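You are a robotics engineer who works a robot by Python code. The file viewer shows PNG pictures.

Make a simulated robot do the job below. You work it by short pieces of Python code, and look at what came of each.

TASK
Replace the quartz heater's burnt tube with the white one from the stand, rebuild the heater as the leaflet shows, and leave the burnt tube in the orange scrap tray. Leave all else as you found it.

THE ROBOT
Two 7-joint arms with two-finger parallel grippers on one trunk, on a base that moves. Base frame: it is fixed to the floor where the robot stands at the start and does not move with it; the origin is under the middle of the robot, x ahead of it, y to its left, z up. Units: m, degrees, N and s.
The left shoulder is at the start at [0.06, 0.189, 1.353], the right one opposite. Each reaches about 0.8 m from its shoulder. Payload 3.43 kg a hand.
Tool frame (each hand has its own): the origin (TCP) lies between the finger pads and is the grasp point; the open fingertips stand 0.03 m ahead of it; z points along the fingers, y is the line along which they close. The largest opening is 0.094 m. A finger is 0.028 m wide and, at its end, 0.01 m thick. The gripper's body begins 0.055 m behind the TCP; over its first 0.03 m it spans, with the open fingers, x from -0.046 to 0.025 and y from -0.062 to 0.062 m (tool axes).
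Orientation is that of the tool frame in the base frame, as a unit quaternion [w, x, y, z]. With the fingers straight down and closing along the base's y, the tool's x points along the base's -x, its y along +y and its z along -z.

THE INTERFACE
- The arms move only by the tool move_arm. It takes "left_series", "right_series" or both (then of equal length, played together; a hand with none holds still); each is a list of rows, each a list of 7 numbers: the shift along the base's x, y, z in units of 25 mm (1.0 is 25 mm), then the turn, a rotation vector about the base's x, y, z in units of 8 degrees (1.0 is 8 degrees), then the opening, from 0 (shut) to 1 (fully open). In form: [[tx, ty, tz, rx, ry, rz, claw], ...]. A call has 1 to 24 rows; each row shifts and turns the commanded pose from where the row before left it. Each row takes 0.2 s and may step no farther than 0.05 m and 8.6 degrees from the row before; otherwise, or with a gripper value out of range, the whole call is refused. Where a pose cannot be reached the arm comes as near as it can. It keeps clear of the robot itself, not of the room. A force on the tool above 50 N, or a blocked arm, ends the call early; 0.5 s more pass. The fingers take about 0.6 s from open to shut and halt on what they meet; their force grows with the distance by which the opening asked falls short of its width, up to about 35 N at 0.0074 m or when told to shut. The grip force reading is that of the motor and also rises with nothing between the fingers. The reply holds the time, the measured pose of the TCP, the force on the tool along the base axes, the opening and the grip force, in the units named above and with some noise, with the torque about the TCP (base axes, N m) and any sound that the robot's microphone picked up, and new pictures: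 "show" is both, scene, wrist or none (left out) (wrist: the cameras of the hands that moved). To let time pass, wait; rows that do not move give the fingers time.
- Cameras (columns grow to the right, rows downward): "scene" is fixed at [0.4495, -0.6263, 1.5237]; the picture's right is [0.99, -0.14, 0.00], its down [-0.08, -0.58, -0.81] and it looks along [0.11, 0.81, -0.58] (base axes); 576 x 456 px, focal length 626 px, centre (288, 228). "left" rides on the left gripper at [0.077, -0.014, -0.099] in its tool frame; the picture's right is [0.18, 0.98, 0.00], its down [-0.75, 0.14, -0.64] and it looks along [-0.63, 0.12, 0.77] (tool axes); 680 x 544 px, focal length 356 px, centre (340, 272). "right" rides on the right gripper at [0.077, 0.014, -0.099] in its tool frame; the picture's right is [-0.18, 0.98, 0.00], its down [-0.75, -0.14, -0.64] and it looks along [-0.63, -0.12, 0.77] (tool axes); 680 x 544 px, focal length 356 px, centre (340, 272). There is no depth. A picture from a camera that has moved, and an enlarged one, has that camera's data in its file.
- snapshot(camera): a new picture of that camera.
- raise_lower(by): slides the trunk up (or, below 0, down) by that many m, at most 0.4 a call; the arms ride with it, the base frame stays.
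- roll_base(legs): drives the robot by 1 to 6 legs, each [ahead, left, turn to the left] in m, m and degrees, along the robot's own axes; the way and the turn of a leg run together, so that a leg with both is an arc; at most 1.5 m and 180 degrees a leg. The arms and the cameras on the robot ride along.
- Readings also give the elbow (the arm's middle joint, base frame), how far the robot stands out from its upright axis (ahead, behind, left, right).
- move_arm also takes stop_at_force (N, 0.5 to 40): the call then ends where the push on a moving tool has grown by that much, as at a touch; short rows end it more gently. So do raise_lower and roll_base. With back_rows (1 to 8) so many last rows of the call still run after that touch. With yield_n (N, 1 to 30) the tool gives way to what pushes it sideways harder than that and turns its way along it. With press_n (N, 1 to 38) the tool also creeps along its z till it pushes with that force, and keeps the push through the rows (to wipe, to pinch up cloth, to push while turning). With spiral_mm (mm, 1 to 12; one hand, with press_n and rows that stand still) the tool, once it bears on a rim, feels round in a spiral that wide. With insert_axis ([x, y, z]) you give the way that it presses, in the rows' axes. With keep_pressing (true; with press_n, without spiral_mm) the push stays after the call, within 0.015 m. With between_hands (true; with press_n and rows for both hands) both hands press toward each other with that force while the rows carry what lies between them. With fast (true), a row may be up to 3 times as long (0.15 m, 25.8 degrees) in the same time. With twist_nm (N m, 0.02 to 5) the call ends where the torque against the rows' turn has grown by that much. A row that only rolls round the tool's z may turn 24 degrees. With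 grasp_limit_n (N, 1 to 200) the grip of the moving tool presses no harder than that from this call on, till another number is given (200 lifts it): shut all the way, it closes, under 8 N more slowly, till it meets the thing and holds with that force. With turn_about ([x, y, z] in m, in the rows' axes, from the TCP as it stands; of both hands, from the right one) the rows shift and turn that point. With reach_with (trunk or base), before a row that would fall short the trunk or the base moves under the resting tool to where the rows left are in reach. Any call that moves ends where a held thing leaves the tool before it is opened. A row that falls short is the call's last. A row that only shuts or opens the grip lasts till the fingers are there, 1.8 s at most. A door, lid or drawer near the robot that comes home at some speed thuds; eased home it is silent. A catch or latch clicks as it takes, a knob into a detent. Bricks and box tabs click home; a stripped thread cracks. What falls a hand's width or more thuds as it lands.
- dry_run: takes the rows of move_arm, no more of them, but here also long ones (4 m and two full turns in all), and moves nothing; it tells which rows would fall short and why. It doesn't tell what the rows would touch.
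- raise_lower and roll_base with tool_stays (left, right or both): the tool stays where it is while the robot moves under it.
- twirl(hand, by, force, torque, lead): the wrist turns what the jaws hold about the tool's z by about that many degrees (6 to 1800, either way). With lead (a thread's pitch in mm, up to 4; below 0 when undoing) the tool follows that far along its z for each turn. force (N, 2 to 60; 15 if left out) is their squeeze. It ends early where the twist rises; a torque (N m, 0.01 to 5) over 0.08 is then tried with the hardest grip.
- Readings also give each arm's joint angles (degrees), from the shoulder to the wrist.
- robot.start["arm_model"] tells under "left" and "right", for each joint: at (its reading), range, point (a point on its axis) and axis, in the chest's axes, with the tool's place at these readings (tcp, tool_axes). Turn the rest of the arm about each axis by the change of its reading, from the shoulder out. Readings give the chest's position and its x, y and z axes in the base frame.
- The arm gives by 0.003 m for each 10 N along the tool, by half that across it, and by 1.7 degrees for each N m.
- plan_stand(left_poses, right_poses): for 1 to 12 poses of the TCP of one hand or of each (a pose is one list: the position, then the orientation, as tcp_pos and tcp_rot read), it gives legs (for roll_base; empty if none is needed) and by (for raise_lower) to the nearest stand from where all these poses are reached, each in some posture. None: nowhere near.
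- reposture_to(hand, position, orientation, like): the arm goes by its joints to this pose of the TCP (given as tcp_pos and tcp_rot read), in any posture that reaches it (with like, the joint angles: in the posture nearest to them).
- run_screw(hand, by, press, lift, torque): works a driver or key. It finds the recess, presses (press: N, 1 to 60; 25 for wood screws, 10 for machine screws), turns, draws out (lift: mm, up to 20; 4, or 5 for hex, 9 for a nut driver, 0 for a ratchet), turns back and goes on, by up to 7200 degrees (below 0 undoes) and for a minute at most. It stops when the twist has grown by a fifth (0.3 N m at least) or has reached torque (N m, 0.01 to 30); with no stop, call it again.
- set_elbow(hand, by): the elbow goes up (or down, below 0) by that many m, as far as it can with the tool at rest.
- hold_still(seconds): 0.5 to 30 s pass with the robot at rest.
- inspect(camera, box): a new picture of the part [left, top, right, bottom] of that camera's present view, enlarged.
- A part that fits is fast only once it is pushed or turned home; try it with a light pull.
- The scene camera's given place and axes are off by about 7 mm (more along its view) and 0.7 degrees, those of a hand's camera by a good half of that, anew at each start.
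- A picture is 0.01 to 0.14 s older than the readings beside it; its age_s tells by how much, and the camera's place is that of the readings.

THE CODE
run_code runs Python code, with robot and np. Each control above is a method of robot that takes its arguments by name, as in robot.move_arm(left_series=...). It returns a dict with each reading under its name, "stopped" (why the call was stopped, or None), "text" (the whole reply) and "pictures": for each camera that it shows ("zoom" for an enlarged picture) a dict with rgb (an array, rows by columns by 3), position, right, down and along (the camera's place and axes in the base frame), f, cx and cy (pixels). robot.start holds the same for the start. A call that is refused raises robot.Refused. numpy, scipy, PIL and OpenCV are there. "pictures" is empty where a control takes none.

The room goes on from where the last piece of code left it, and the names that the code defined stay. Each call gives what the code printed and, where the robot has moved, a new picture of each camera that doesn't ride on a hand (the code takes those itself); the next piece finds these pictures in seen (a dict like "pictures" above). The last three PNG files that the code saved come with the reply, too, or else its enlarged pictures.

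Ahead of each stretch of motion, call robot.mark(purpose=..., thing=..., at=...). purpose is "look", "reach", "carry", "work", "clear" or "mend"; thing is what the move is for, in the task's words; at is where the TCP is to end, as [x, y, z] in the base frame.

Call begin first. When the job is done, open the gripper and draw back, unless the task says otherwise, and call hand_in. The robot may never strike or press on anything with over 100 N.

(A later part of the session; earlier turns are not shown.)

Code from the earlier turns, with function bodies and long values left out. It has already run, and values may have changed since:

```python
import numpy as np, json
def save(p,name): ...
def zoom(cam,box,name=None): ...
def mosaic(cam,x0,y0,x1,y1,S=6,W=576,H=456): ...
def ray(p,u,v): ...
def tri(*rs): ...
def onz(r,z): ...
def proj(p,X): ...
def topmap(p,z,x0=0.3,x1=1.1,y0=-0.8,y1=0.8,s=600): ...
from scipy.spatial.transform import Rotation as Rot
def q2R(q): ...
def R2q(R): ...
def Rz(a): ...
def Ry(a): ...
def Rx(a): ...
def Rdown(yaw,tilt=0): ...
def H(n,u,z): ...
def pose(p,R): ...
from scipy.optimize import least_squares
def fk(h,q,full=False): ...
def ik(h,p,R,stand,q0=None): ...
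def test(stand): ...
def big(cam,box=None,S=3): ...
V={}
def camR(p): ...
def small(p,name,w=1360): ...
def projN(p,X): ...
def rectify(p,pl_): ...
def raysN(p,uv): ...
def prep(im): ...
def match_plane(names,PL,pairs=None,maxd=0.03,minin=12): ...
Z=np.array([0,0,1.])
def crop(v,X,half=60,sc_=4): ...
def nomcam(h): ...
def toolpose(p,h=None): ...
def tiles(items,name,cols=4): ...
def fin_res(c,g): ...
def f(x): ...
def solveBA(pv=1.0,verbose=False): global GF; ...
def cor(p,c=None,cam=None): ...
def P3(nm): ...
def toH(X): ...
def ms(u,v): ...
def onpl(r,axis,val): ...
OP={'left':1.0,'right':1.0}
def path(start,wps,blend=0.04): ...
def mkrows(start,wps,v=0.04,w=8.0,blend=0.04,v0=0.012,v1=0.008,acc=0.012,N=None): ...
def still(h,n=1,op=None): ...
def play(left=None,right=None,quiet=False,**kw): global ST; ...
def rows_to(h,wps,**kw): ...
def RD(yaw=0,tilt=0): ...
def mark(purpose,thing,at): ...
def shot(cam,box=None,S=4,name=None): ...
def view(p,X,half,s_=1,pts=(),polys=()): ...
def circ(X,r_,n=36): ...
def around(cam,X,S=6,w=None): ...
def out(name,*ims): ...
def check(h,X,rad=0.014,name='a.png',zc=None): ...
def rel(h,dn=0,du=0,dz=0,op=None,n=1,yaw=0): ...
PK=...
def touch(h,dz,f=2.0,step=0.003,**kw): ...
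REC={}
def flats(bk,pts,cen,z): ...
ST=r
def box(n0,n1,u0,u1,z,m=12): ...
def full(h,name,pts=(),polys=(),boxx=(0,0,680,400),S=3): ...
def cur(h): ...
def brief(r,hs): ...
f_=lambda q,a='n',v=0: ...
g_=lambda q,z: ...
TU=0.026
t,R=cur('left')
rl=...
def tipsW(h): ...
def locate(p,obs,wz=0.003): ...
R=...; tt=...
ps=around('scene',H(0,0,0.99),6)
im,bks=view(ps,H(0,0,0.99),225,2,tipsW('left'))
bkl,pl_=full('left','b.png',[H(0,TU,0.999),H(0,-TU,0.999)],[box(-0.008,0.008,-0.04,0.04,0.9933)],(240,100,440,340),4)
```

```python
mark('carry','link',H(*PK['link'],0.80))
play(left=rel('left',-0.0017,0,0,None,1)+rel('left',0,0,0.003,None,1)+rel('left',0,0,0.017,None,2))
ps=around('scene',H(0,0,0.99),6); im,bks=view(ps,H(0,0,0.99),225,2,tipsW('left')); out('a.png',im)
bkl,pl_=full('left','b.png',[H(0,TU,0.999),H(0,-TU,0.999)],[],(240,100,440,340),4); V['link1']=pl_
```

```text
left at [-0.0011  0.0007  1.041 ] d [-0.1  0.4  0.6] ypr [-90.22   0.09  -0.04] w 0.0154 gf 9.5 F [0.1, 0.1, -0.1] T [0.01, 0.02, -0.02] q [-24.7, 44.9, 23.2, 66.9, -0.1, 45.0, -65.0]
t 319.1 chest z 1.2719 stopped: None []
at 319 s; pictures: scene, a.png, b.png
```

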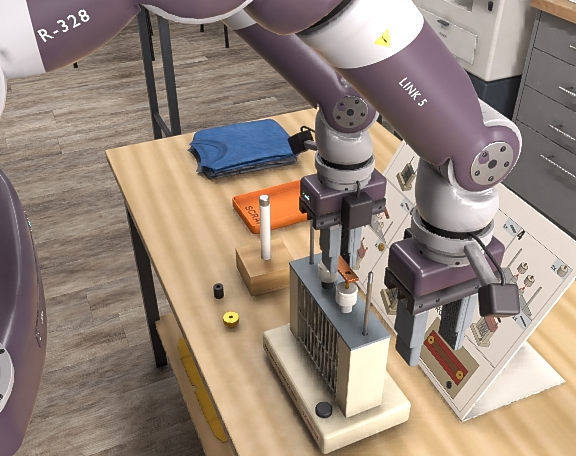

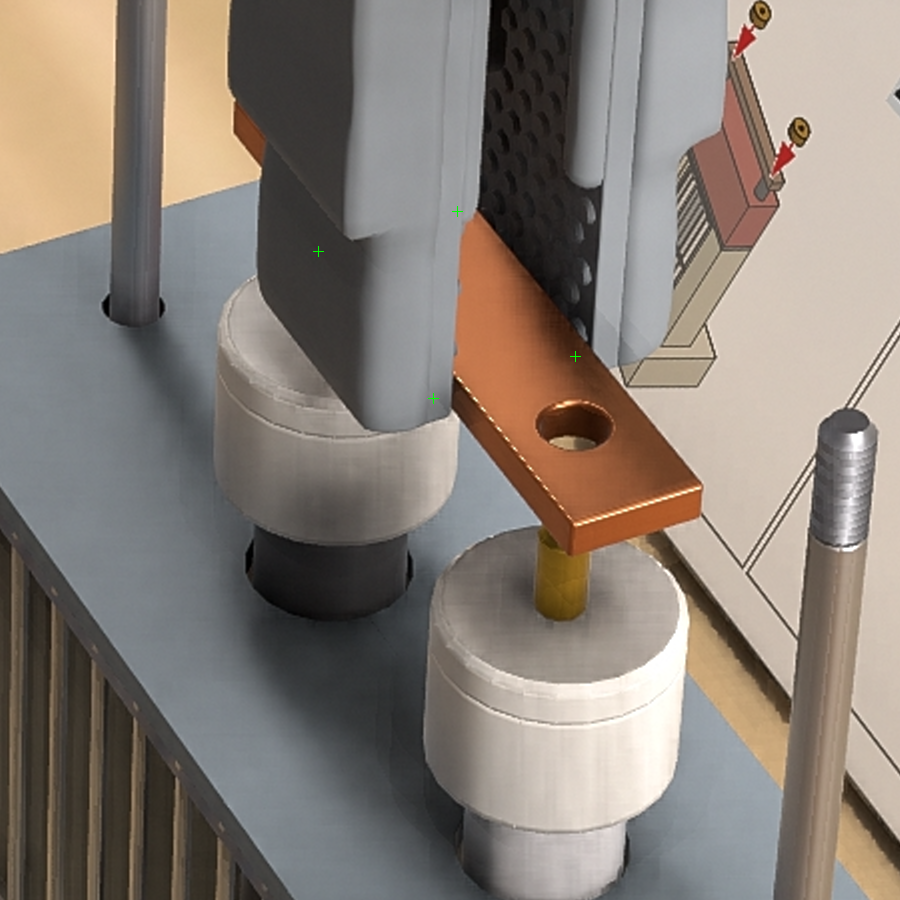

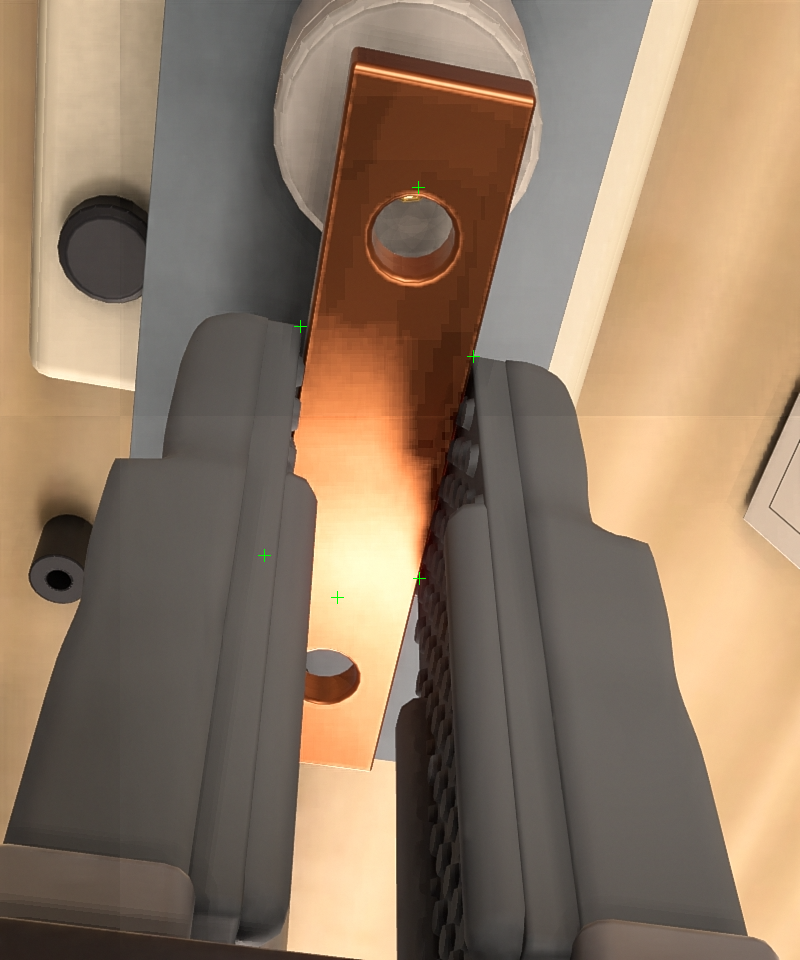

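```python
PK['link']=(-0.10,0.35)
rl=rows_to('left',[(H(-0.075,0.02,1.075),RD(-90)),(H(-0.10,0.31,1.03),RD(-90)),(H(*PK['link'],0.90),RD(-90)),(H(*PK['link'],0.807),RD(-90))],blend=[0.035,0.08,0.05],v=0.045)
rr=still('right',6)+rows_to('right',[(H(-0.001,TU,1.11),RD(90),0.45),(H(-0.001,TU,1.008),RD(90),0.43)],blend=0.035,v=0.04)
print(len(rl),len(rr))
play(left=rl,right=rr)
r=touch('left',-0.014,2.0,0.003)
REC['link']=cur('left')
bk,bk2=check('right',H(0,TU,0.989),0.014)
bkl,pl_=full('left','b.png',[],[],(240,100,440,340),4)
```

```text
16 17
left at [-0.0996  0.3509  0.8076] d [0.3 0.2 0.3] ypr [-89.67  -0.2    0.01] w 0.0154 gf 9.7 F [-0.9, -0.4, 0.2] T [0.02, -0.01, 0.01] q [22.8, 63.5, 39.9, 66.2, 0.7, 10.3, -112.8]
right at [-0.0001  0.0257  1.0081] d [-0.6 -1.1  1.1] ypr [90.19  0.01  0.08] w 0.0412 gf 0.0 F [0.0, -0.1, 0.7] T [0.01, 0.01, 0.02] q [-24.1, 47.2, 26.9, 63.5, 0.2, 42.4, -66.7]
t 323.8 chest z 1.2727 stopped: None []
left at [-0.0997  0.3506  0.8006] d [-0.1  0.1  0.5] ypr [-89.64  -0.23   0.04] w 0.0154 gf 10.0 F [-1.6, -0.4, 1.2] T [0.01, -0.01, 0.02] q [22.7, 65.0, 39.6, 65.1, 0.6, 10.3, -112.5]
t 325.2 chest z 1.2727 stopped: stopped in row 4 (left hand): the force on the tool changed by as much as was asked; the commanded pose now lies on the row's line, as far along as the tool got []
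axis at [-0.0008  0.0248  0.989 ]
at 325 s; pictures: scene, a.png, b.png
```

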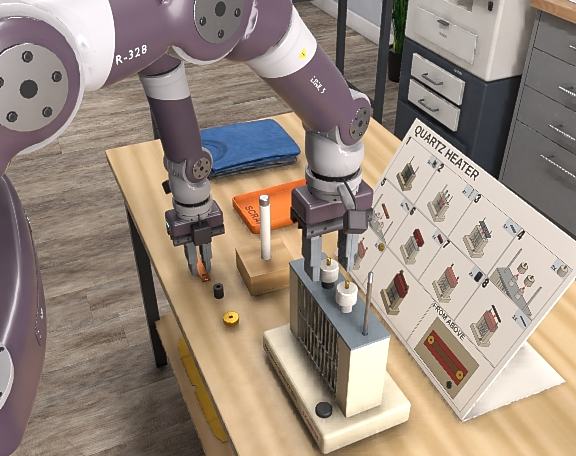

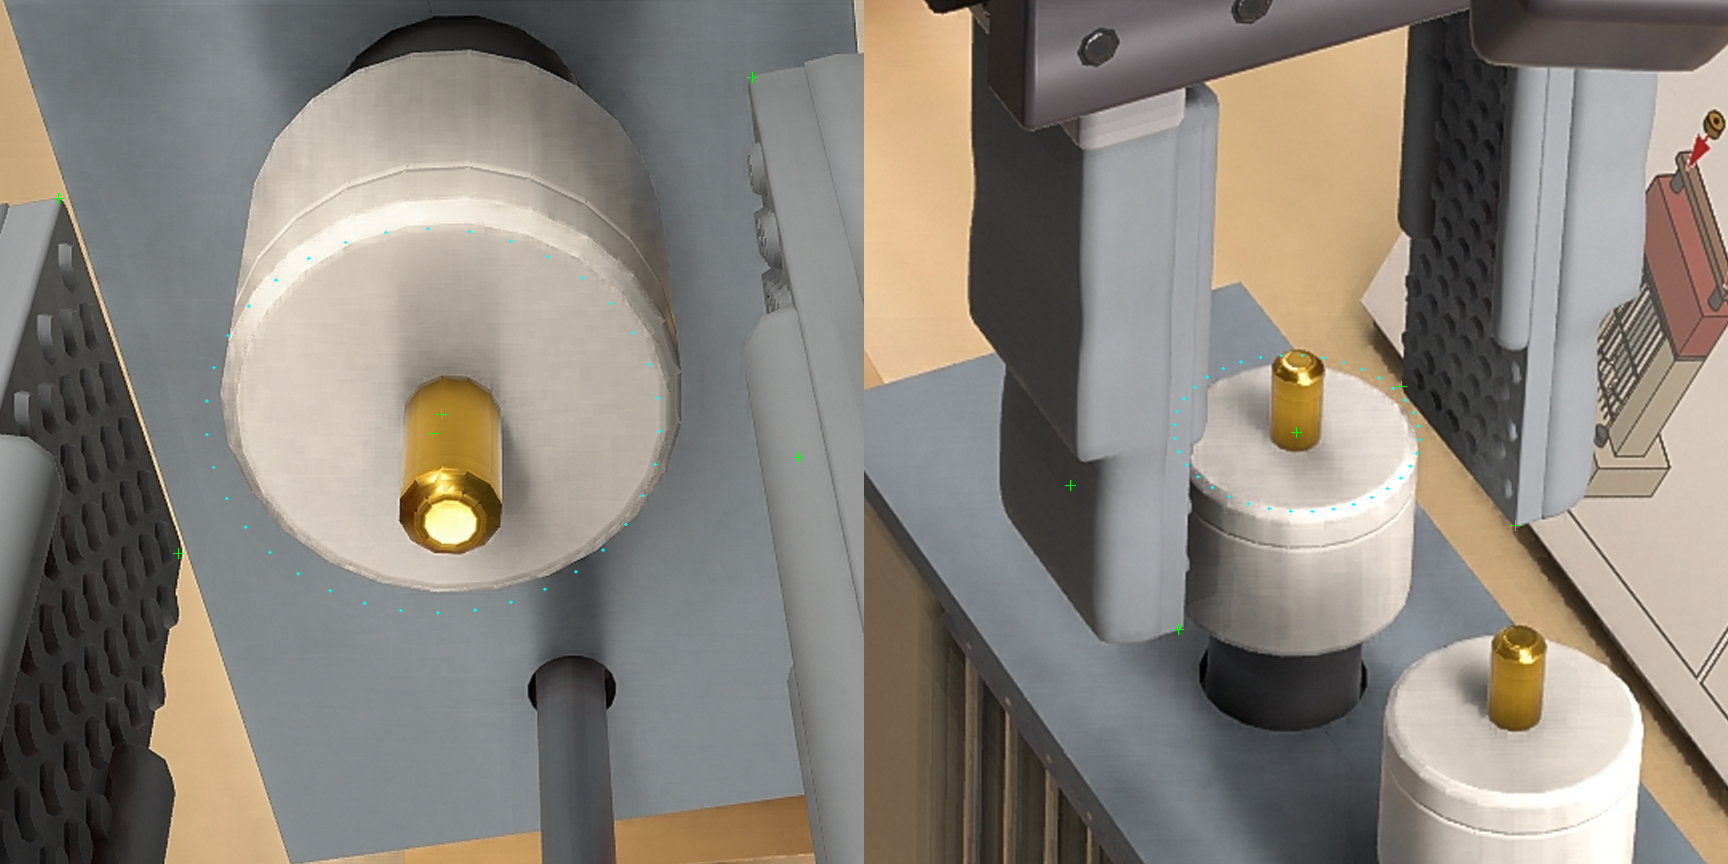

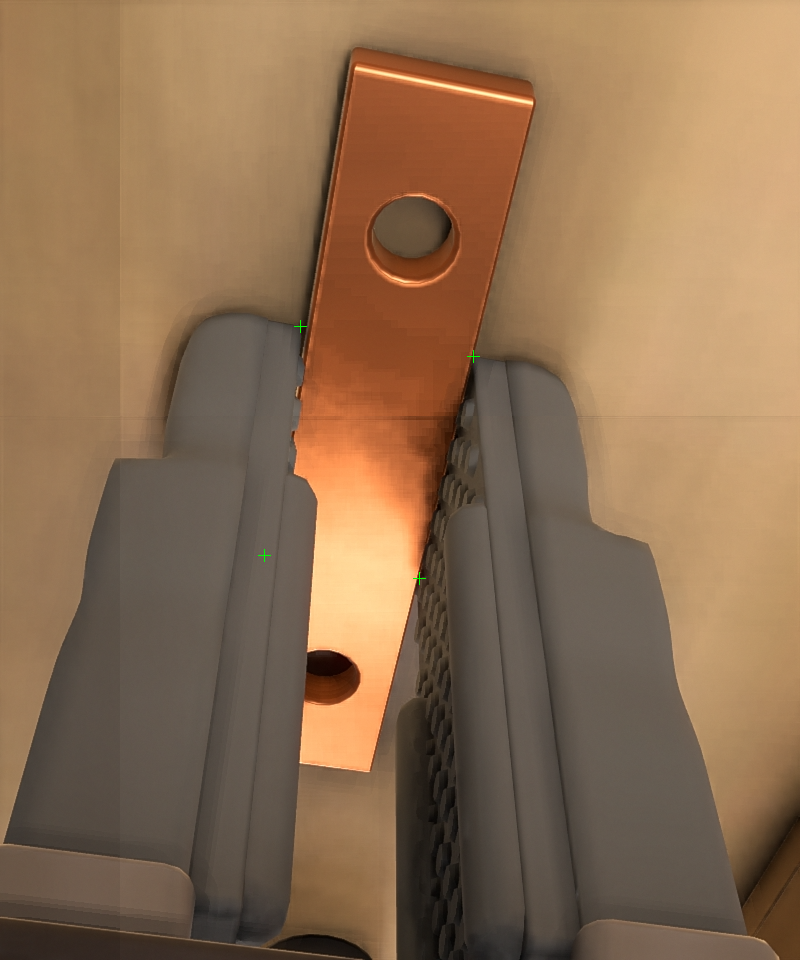

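```python
mark('reach','cap of the burnt tube',H(0,TU,1.006))
play(left=still('left',3,0.28),right=rel('right',0,0,-0.002,0.33,1)+still('right',2,0.0))
REC['cap0']=cur('right')
bk,bk2=check('right',H(0,TU,0.989),0.014); V['cap0']=shot('right',(200,100,480,340),4)
bkl,pl_=full('left','b.png',[],[],(240,100,440,340),3)
# tray geometry from the early views
L0=cor(V['l0']); L1=cor(V['l1'])
out('c.png',view(V['s0'],H(0.135,0.445,0.78),290,1.5)[0],view(V['l0'],H(0.1,0.445,0.78),220,2)[0])
```

```text
left at [-0.0994  0.3507  0.8007] d [-0.1  0.1  0.5] ypr [-89.64  -0.29  -0.  ] w 0.0269 gf 0.3 F [0.3, -0.4, 1.2] T [0.01, -0.05, 0.0] q [22.8, 65.0, 39.6, 65.0, 0.9, 10.3, -112.9]
right at [-0.0012  0.0263  1.0062] d [-0.  -1.8 -0.1] ypr [90.25 -0.28  0.21] w 0.0274 gf 20.4 F [0.1, 0.8, 0.0] T [0.01, 0.0, 0.0] q [-24.0, 47.4, 27.0, 63.5, 0.5, 42.0, -67.0]
t 326.4 chest z 1.2727 stopped: None []
axis at [-0.0013  0.0245  0.989 ]
at 326 s; pictures: scene, a.png, b.png, c.png
```

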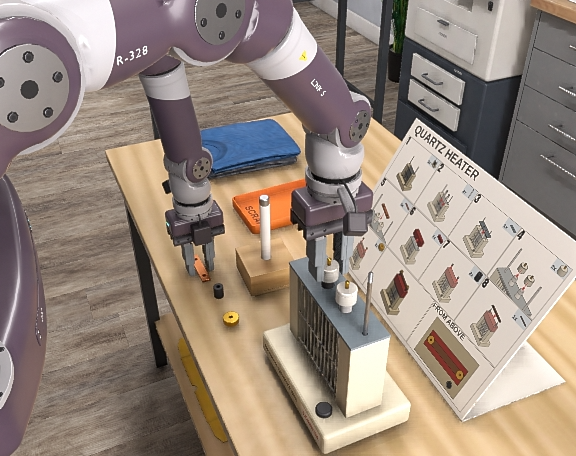

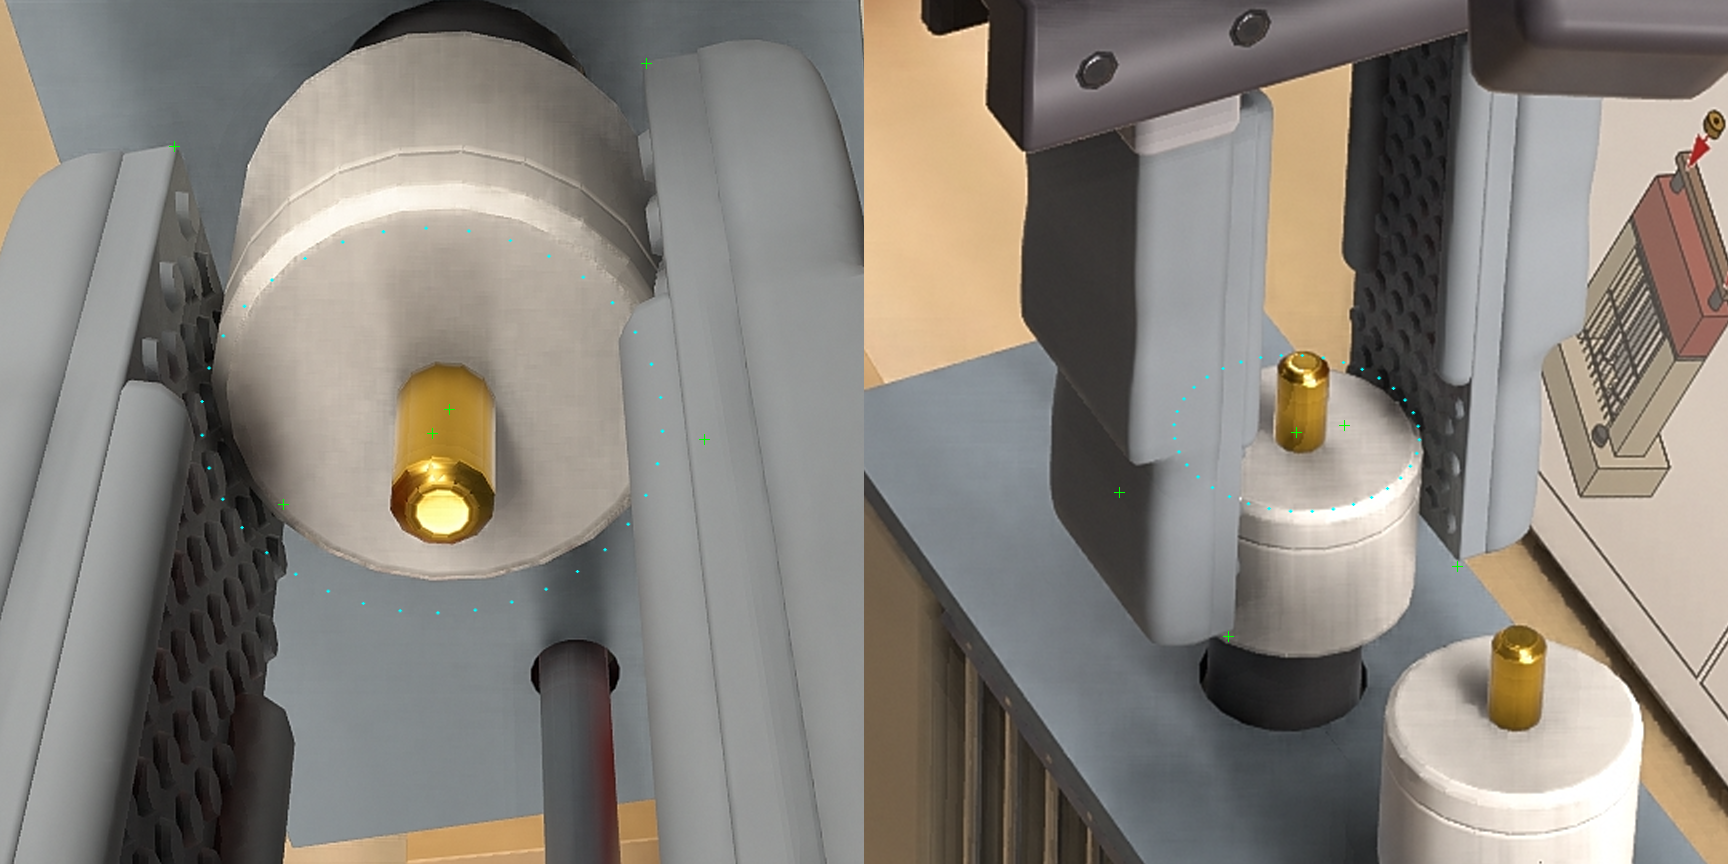

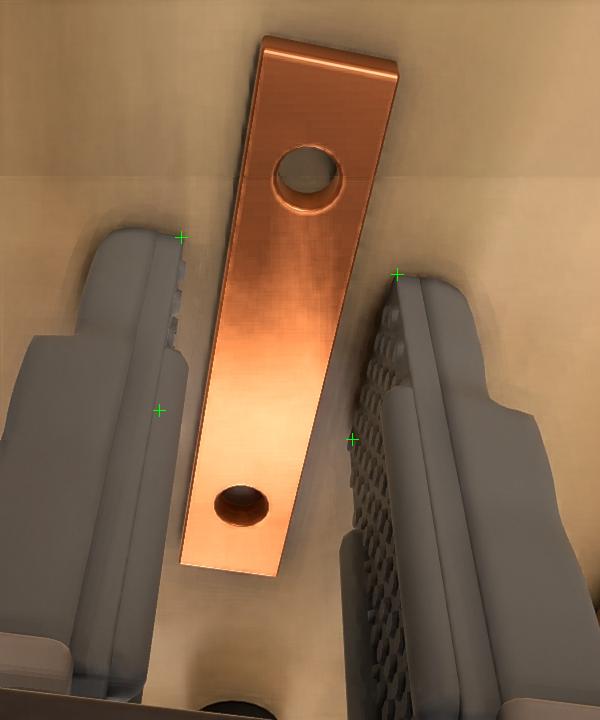

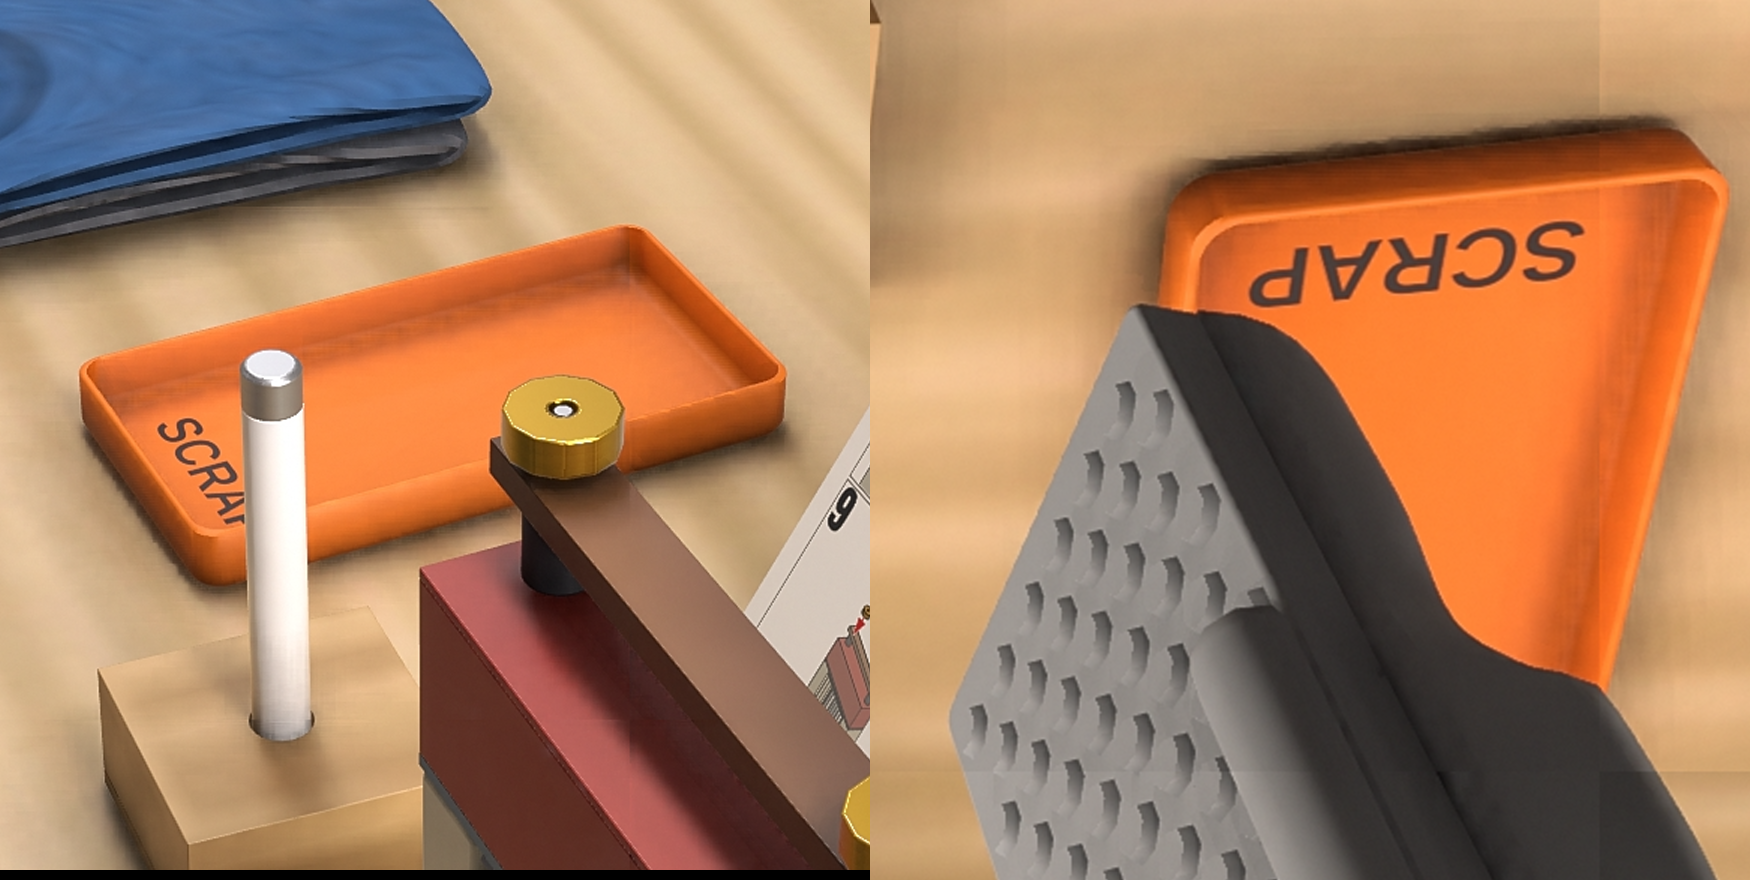

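```python
_,b1=view(V['s0'],H(0.135,0.445,0.78),290,1.5); _,b2=view(V['l0'],H(0.1,0.445,0.78),220,2)
X,e=tri(b1(83,370),b2(1722-870,172)); print('rim FL',toH(X),e)
X2,e=tri(b1(205,533),b2(1198-870,212)); print('rim FR',toH(X2),e)
zr=0.793
for q in((83,370),(205,533),(784,372),(630,226)): print(toH(onz(b1(*q),zr)))
print('floor',[toH(X) for X in [tri(b1(160,425),b2(1583-870,232))[0]]])
def stand_now():
    c=ST['chest position']; return (c[0],c[1],ST['robot x, y, heading'][2],c[2])
def simq(h,rows,start,q0,every=1):
    t,R=start; q=np.array(q0,float); o=[]
    for i,r_ in enumerate(rows):
        t=t+np.array(r_[:3])*0.025; R=Rot.from_rotvec(np.array(r_[3:6])*8,degrees=True).as_matrix()@R
        q,e=ik(h,t,R,stand_now(),q); o.append((toH(t),q.copy(),e))
    for i in list(range(0,len(o),every))+[len(o)-1]: print(i,np.round(o[i][0],3),np.round(o[i][1]),round(o[i][2],1))
    return q,(t,R)
def Tpose(yaw,beta,zg=0.976,tz=0.018,tx=0.0):
    R=RD(yaw,beta); return H(0,TU,zg)-R@[tx,0,tz],R
for yaw,beta in((0,40),(-25,40)):
    print('yaw',yaw)
    tg,Rg=Tpose(yaw,beta); t,R=cur('left')
    rows=mkrows((t,R,0.28),[(t+Z*0.09,R),(H(-0.12,0.22,1.03),RD(-50,15)),(tg-Rg[:,2]*0.06,Rg),(tg,Rg)],blend=[0.04,0.06,0.03])
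    q,st=simq('left',rows,(t,R),ST['left_joint angles'],3)
    rows=mkrows((*st,0),[(tg+Z*0.16,Rg)]); q,st=simq('left',rows,st,q,1)
```

```text
rim FL [0.0317 0.5247 0.7877] [0.1, 0.1]
rim FR [0.0306 0.4067 0.7918] [2.2, 2.2]
[0.0294 0.5172 0.793 ]
[0.0325 0.4067 0.793 ]
[0.257  0.4117 0.793 ]
[0.2522 0.5238 0.793 ]
floor [array([0.0533, 0.5043, 0.7708])]
yaw 0
0 [-0.099  0.351  0.818] [  23.   62.   40.   67.    1.   11. -113.] 0.0
3 [-0.103  0.328  0.915] [  21.   41.   44.   82.   12.   14. -115.] 0.0
6 [-0.114  0.255  0.992] [  15.   17.   54.   93.   41.   16. -114.] 0.0
9 [-0.104  0.177  1.031] [   2.   -3.   70.   92.   69.   12. -108.] 0.0
12 [-0.075  0.095  1.034] [-18. -16.  93.  74.  55.  -3. -55.] 0.0
15 [-0.037  0.027  1.019] [-33.   5.  85.  62.  73. -22. -45.] 0.0
17 [-0.012  0.026  0.99 ] [-31.  15.  83.  53.  71. -21. -45.] 0.0
0 [-0.012  0.026  1.007] [-31.  13.  81.  57.  73. -20. -47.] 0.0
1 [-0.012  0.026  1.036] [-31.   9.  77.  64.  77. -20. -51.] 0.0
2 [-0.012  0.026  1.075] [-31.   5.  69.  72.  83. -20. -57.] 0.0
3 [-0.012  0.026  1.111] [-31.   4.  61.  80.  89. -20. -64.] 0.0
4 [-0.012  0.026  1.136] [-31.   4.  54.  85.  95. -20. -70.] 0.0
5 [-0.012  0.026  1.15 ] [-31.   4.  50.  88.  98. -20. -73.] 0.0
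5 [-0.012  0.026  1.15 ] [-31.   4.  50.  88.  98. -20. -73.] 0.0
yaw -25
0 [-0.099  0.351  0.818] [  23.   62.   40.   67.    1.   11. -113.] 0.0
3 [-0.103  0.33   0.912] [  21.   41.   44.   82.   11.   14. -115.] 0.0
6 [-0.114  0.259  0.989] [  15.   19.   53.   92.   39.   16. -115.] 0.0
9 [-0.098  0.169  1.032] [   2.   -3.   71.   89.   70.   16. -112.] 0.0
12 [-0.052  0.064  1.034] [ -17.  -10.   93.   68.  147.   10. -155.] 0.0
15 [-0.01   0.031  0.99 ] [ -20.    9.   93.   48.  162.   10. -165.] 2.7
15 [-0.01   0.031  0.99 ] [ -20.    9.   93.   48.  162.   10. -165.] 2.7
0 [-0.01   0.031  1.007] [ -21.    5.   93.   50.  162.    8. -165.] 0.8
1 [-0.01   0.031  1.036] [ -21.    0.   89.   57.  159.    7. -162.] 0.0
2 [-0.01   0.031  1.075] [ -21.   -3.   80.   68.  155.    5. -158.] 0.0
3 [-0.01   0.031  1.111] [ -21.   -2.   68.   79.  150.    5. -153.] 0.0
4 [-0.01   0.031  1.136] [ -21.   -0.   57.   87.  147.    4. -150.] 0.0
5 [-0.01   0.031  1.15 ] [ -21.    1.   50.   92.  145.    4. -148.] 0.0
5 [-0.01   0.031  1.15 ] [ -21.    1.   50.   92.  145.    4. -148.] 0.0
at 326 s; pictures: none, as the robot has not moved
```

```python
t,R=cur('right'); h0=toH(t)
mark('reach','burnt tube',H(0,TU,0.996))
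rr=mkrows((t,R,0),[(H(h0[0],h0[1],1.125),None),(H(-0.01,-0.21,1.11),RD(90))],blend=0.04,v=0.04,v0=0.006,acc=0.008)
hp=toH(REC['link'][0])
rl=rows_to('left',[(H(hp[0],hp[1],0.88),RD(-90)),(H(-0.085,0.27,1.06),RD(-90),0.34),(H(-0.005,0.11,1.115),RD(-90)),(H(0,TU,1.11),RD(-90)),(H(0,TU,0.996),RD(-90),0.33)],blend=[0.04,0.06,0.03,0.022],v=0.04)
print(len(rl),len(rr))
play(left=rl,right=rr)
bk,bk2=check('left',H(0,TU,0.985),0.009)
bk_,p=full('right','b.png',[],[],(200,100,480,340),3)
```

```text
19 13
left at [-0.0019  0.0264  0.9941] d [ 0.2 -0.   0.7] ypr [-90.25   0.14   0.05] w 0.0318 gf 0.1 F [-0.7, -0.3, 0.6] T [0.0, -0.01, -0.01] q [-22.0, 48.0, 26.1, 66.8, -0.2, 38.8, -67.5]
right at [-0.0091 -0.2096  1.1104] d [-0.8 -1.1  1.4] ypr [90.18  0.09  0.15] w 0.0274 gf 20.4 F [-0.2, 0.0, -0.3] T [0.04, -0.01, 0.0] q [4.5, 26.5, 28.3, 78.9, -0.1, 46.4, -95.1]
t 331.3 chest z 1.2723 stopped: None []
axis at [-0.0017  0.0264  0.985 ]
at 331 s; pictures: scene, a.png, b.png
```

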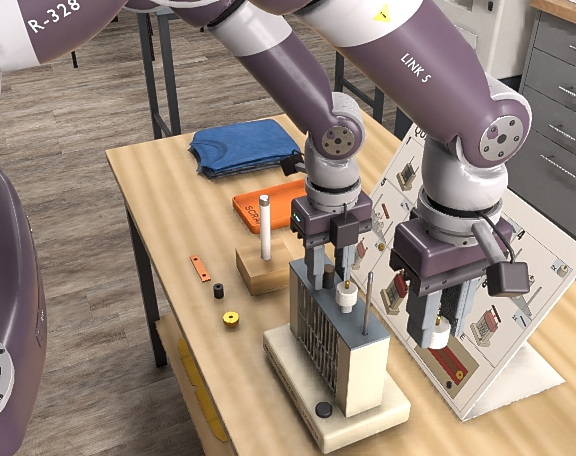

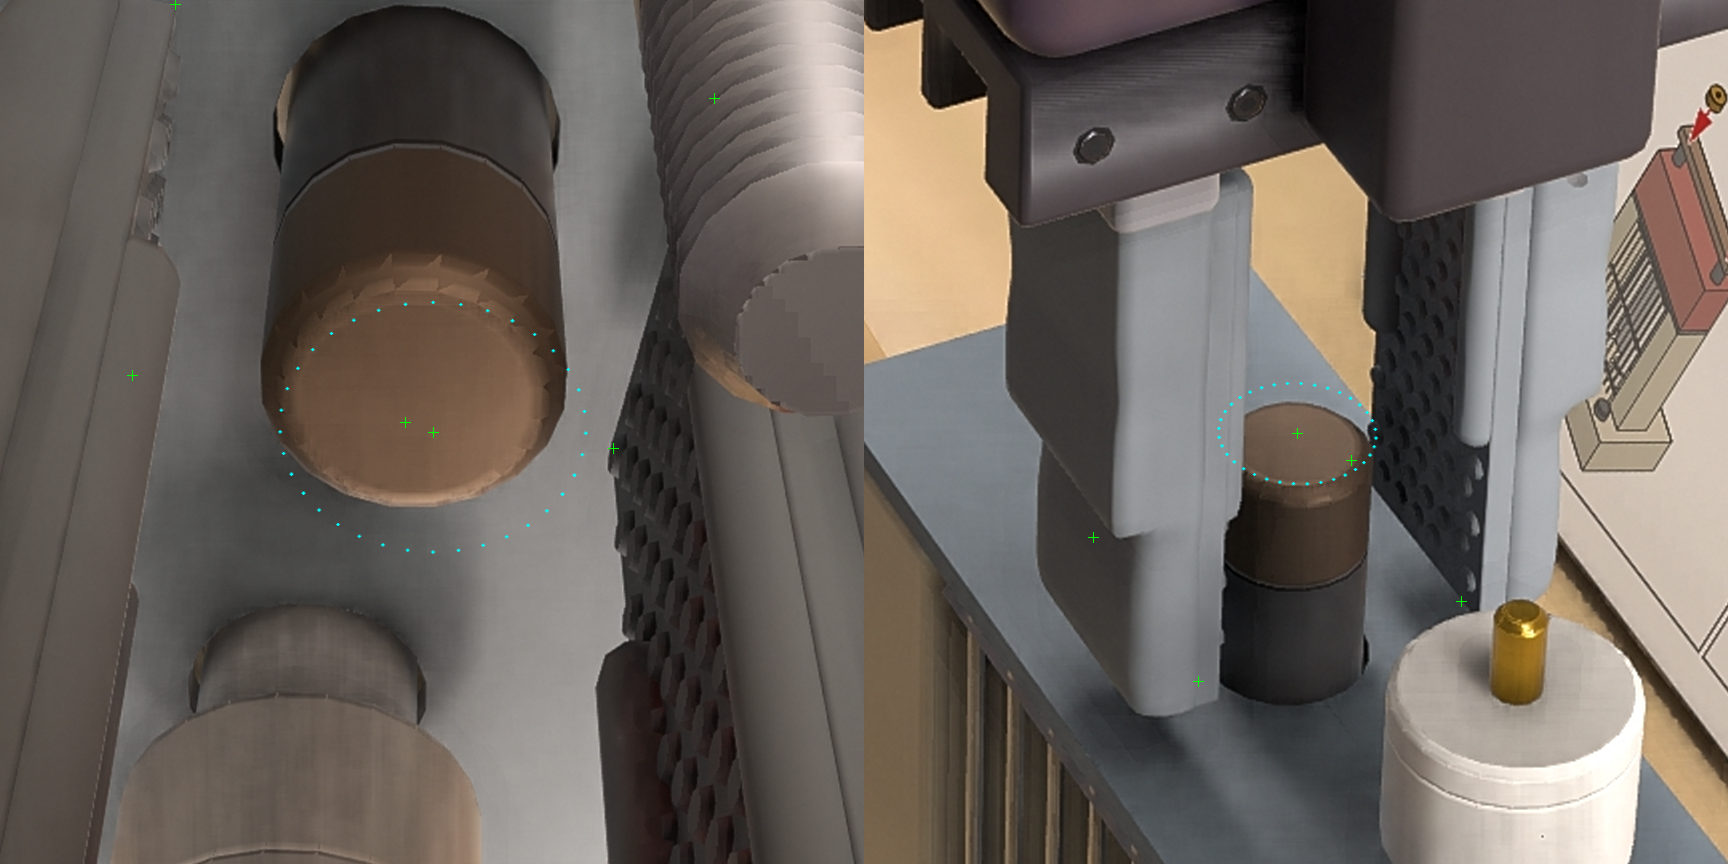

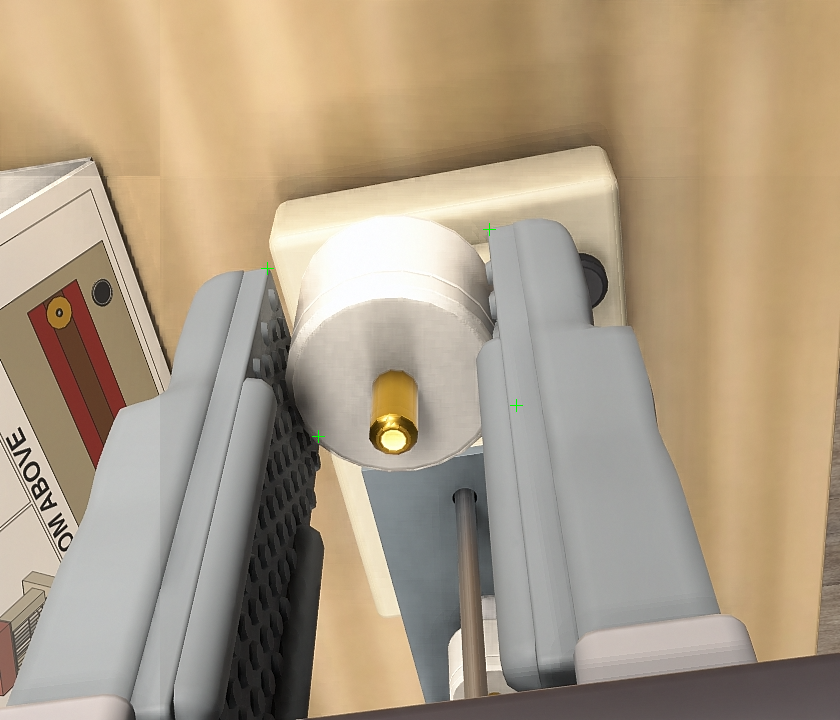

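```python
play(left=still('left',3,0.0),grasp_limit_n=12)
REC['burnt0']=cur('left'); V['burnt0']=shot('left',(240,100,440,340),4)
ok=ST['left_gripper_width']>0.015 and np.linalg.norm(ST['left_ft_force'][:2])<4
if ok:
    t,R=cur('left')
    mark('carry','burnt tube',H(0.06,0.465,0.80))
    rl=mkrows((t,R,0),[(t+Z*0.150,None)],v=0.025,v0=0.004,acc=0.005,v1=0.012)
    print(len(rl),robot.dry_run(left_series=rl)['text'])
    play(left=rl)
ps=around('scene',H(0,TU,1.04),4,w=200); im,bks=view(ps,H(0,TU,1.04),400,1.2,tipsW('left')); out('a.png',im)
bkl,pl_=full('left','b.png',[H(0,TU,0.952)],[circ(H(0,TU,0.952),0.01)],(200,20,480,340),3); V['burnt1']=pl_
```

```text
left at [-0.0018  0.0261  0.9936] d [0.4 0.2 0.1] ypr [-90.19   0.28  -0.2 ] w 0.0172 gf 9.8 F [0.5, 0.6, 0.1] T [0.06, 0.0, 0.0] q [-22.0, 48.4, 25.9, 66.5, -0.4, 39.3, -67.4]
t 333.1 chest z 1.2723 stopped: None []
9 every row is in reach
left at [-0.0024  0.0266  1.1462] d [0.4 0.2 0.4] ypr [-90.16   0.21  -0.07] w 0.0172 gf 10.3 F [0.2, -0.4, 0.1] T [0.02, -0.02, 0.03] q [-22.1, 33.3, 19.2, 71.6, -0.3, 55.9, -67.5]
t 335.4 chest z 1.2723 stopped: None []
at 335 s; pictures: scene, a.png, b.png
```

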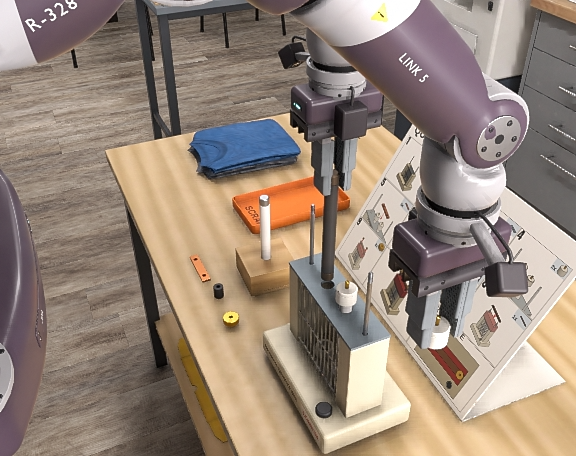

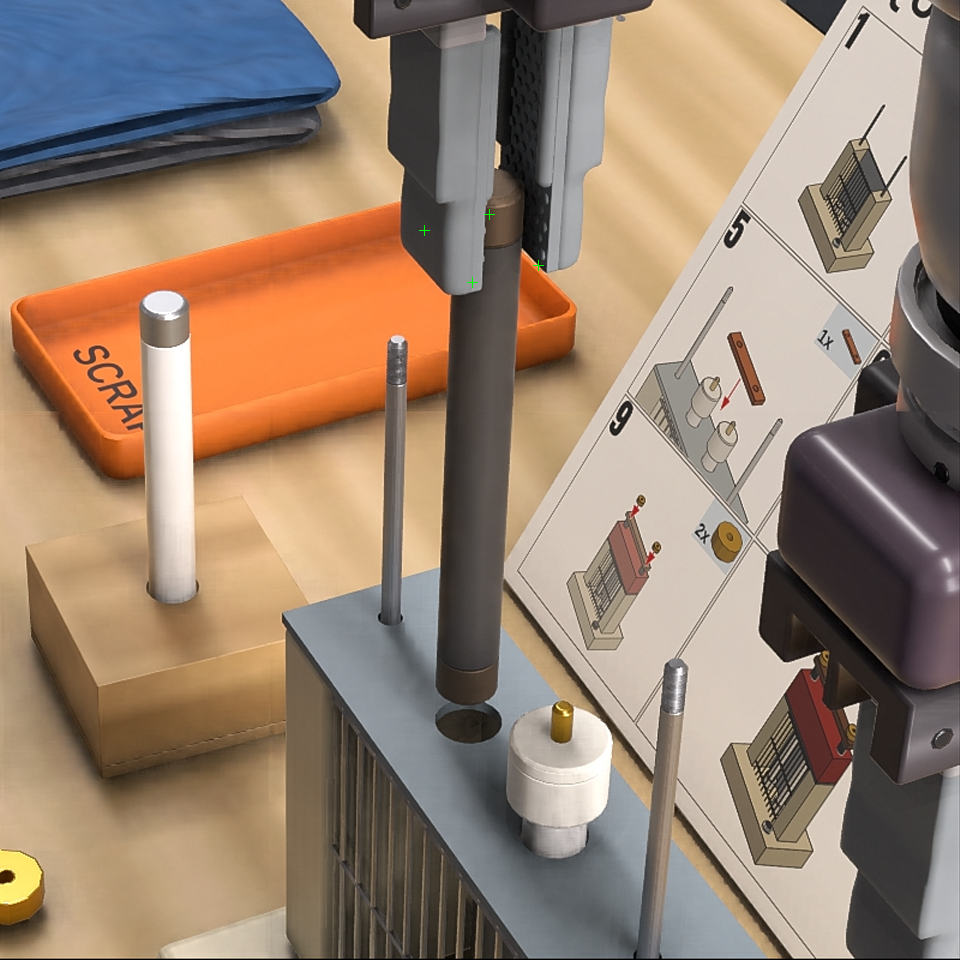

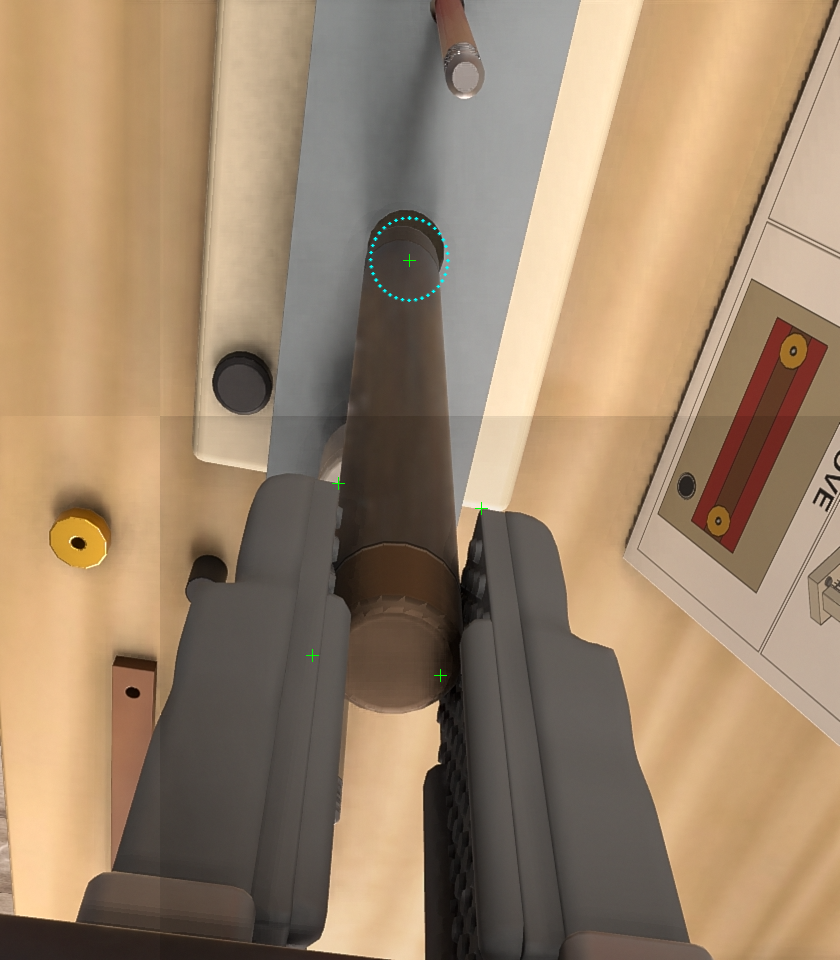

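```python
bot=toH(onpl(bks(466,686),'u',TU)); print('bottom',bot,'hole',toH(onpl(bks(468,723),'u',TU)))
t,R=cur('left'); print(toH(t))
LT=0.9838+0.1526-bot[2]; print('len',LT)
ZE=0.0098+LT   # tool z of the free end
TILT=42
Rt=RD(0,TILT); end=H(0.225,0.465,0.790); tg=end-Rt[:,2]*ZE; print('tcp at tray',toH(tg),ZE)
h0=toH(t)
wps=[(H(-0.055,0.04,1.15),RD(-80)),(H(-0.06,0.25,1.15),RD(-40,12)),(H(0.03,0.455,1.08),RD(0,34)),(tg+Z*0.05,Rt),(tg,Rt)]
rl=mkrows((t,R,0),wps,blend=[0.035,0.08,0.06,0.03],v=0.04)
tt,RR=t.copy(),R.copy()
for r_ in rl:
    tt=tt+np.array(r_[:3])*0.025; RR=Rot.from_rotvec(np.array(r_[3:6])*8,degrees=True).as_matrix()@RR
    print(np.round(toH(tt),3),np.round(toH(tt+RR[:,2]*ZE),3))
print(len(rl),robot.dry_run(left_series=rl)['text'])
q,st=simq('left',rl,(t,R),ST['left_joint angles'],2)
```

```text
bottom [-0.0015  0.026   0.966 ] hole [-0.0003  0.026   0.9513]
[-0.0024  0.0266  1.1462]
len 0.17042453060817564
tcp at tray [0.1044 0.465  0.9239] 0.18022453060817564
[-0.019  0.031  1.147] [-0.019  0.031  0.967]
[-0.044  0.044  1.149] [-0.044  0.044  0.969]
[-0.056  0.075  1.15 ] [-0.052  0.069  0.97 ]
[-0.057  0.113  1.15 ] [-0.049  0.103  0.97 ]
[-0.058  0.152  1.15 ] [-0.044  0.137  0.971]
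[-0.058  0.191  1.15 ] [-0.039  0.172  0.971]
[-0.055  0.229  1.147] [-0.029  0.206  0.97 ]
[-0.048  0.266  1.141] [-0.012  0.242  0.966]
[-0.036  0.302  1.132] [0.013 0.279 0.96 ]
[-0.022  0.336  1.12 ] [0.04  0.316 0.953]
[-0.007  0.37   1.109] [0.067 0.354 0.946]
[0.008 0.404 1.097] [0.094 0.394 0.939]
[0.025 0.433 1.082] [0.121 0.43  0.929]
[0.045 0.453 1.057] [0.15  0.453 0.911]
[0.067 0.46  1.027] [0.178 0.46  0.885]
[0.09  0.463 0.995] [0.206 0.463 0.858]
[0.103 0.465 0.962] [0.223 0.465 0.828]
[0.104 0.465 0.937] [0.225 0.465 0.803]
[0.104 0.465 0.924] [0.225 0.465 0.79 ]
19 every row is in reach
0 [-0.019  0.031  1.147] [-22.  32.  17.  79.  -0.  53. -64.] 0.0
2 [-0.056  0.075  1.15 ] [-18.  20.  22.  92.   2.  45. -56.] 0.0
4 [-0.058  0.152  1.15 ] [ -5.  14.  24.  99.   7.  38. -58.] 0.0
6 [-0.055  0.229  1.147] [  8.  13.  26. 101.  15.  35. -63.] 0.0
8 [-0.036  0.302  1.132] [ 19.  15.  29.  97.  26.  28. -71.] 0.0
10 [-0.007  0.37   1.109] [ 28.  20.  34.  88.  42.  24. -81.] 0.0
12 [0.025 0.433 1.082] [ 33.  27.  41.  74.  59.  21. -89.] 0.0
14 [0.067 0.46  1.027] [ 34.  39.  46.  55.  72.  21. -99.] 0.0
16 [0.103 0.465 0.962] [  33.   56.   45.   37.   80.   21. -105.] 0.0
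18 [0.104 0.465 0.924] [  32.   64.   43.   32.   82.   21. -106.] 0.0
18 [0.104 0.465 0.924] [  32.   64.   43.   32.   82.   21. -106.] 0.0
at 335 s; pictures: scene
```

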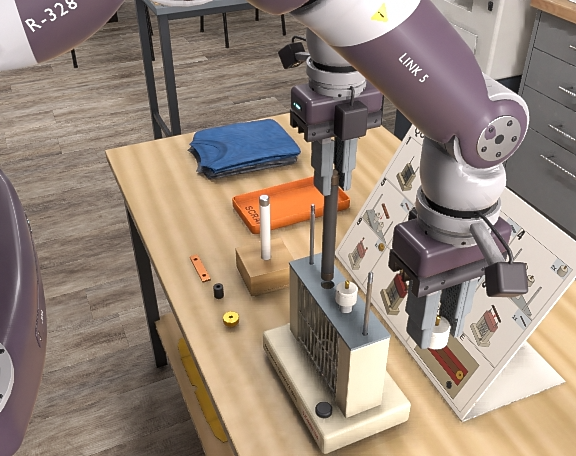

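```python
end=H(0.230,0.465,0.786); tg=end-Rt[:,2]*ZE
wps=[(H(-0.055,0.04,1.152),RD(-80)),(H(-0.065,0.29,1.165),RD(-38,12)),(H(0.03,0.46,1.10),RD(0,34)),(tg+Z*0.05,Rt),(tg,Rt)]
rl=mkrows((t,R,0),wps,blend=[0.035,0.08,0.06,0.03],v=0.04)
print(len(rl),robot.dry_run(left_series=rl)['text'])
play(left=rl)
t,R=cur('left')
ps=around('scene',H(0.13,0.465,0.85),4,w=150); im,bks=view(ps,H(0.13,0.465,0.85),300,1.5,tipsW('left')+[t+R[:,2]*ZE]); out('a.png',im)
bkl,pl_=full('left','b.png',[t+R[:,2]*ZE],[box(0.031,0.255,0.406,0.524,0.792)],(140,0,540,340),2)
```

```text
20 every row is in reach
left at [0.111  0.4629 0.9177] d [-0.   0.3 -0.8] ypr [  0.34 -42.02  -0.11] w 0.0172 gf 9.4 F [-0.5, -0.7, -0.1] T [0.01, 0.05, -0.06] q [31.7, 65.8, 41.4, 32.4, 82.9, 20.5, -106.4]
t 340.4 chest z 1.268 stopped: None []
at 340 s; pictures: scene, a.png, b.png
```

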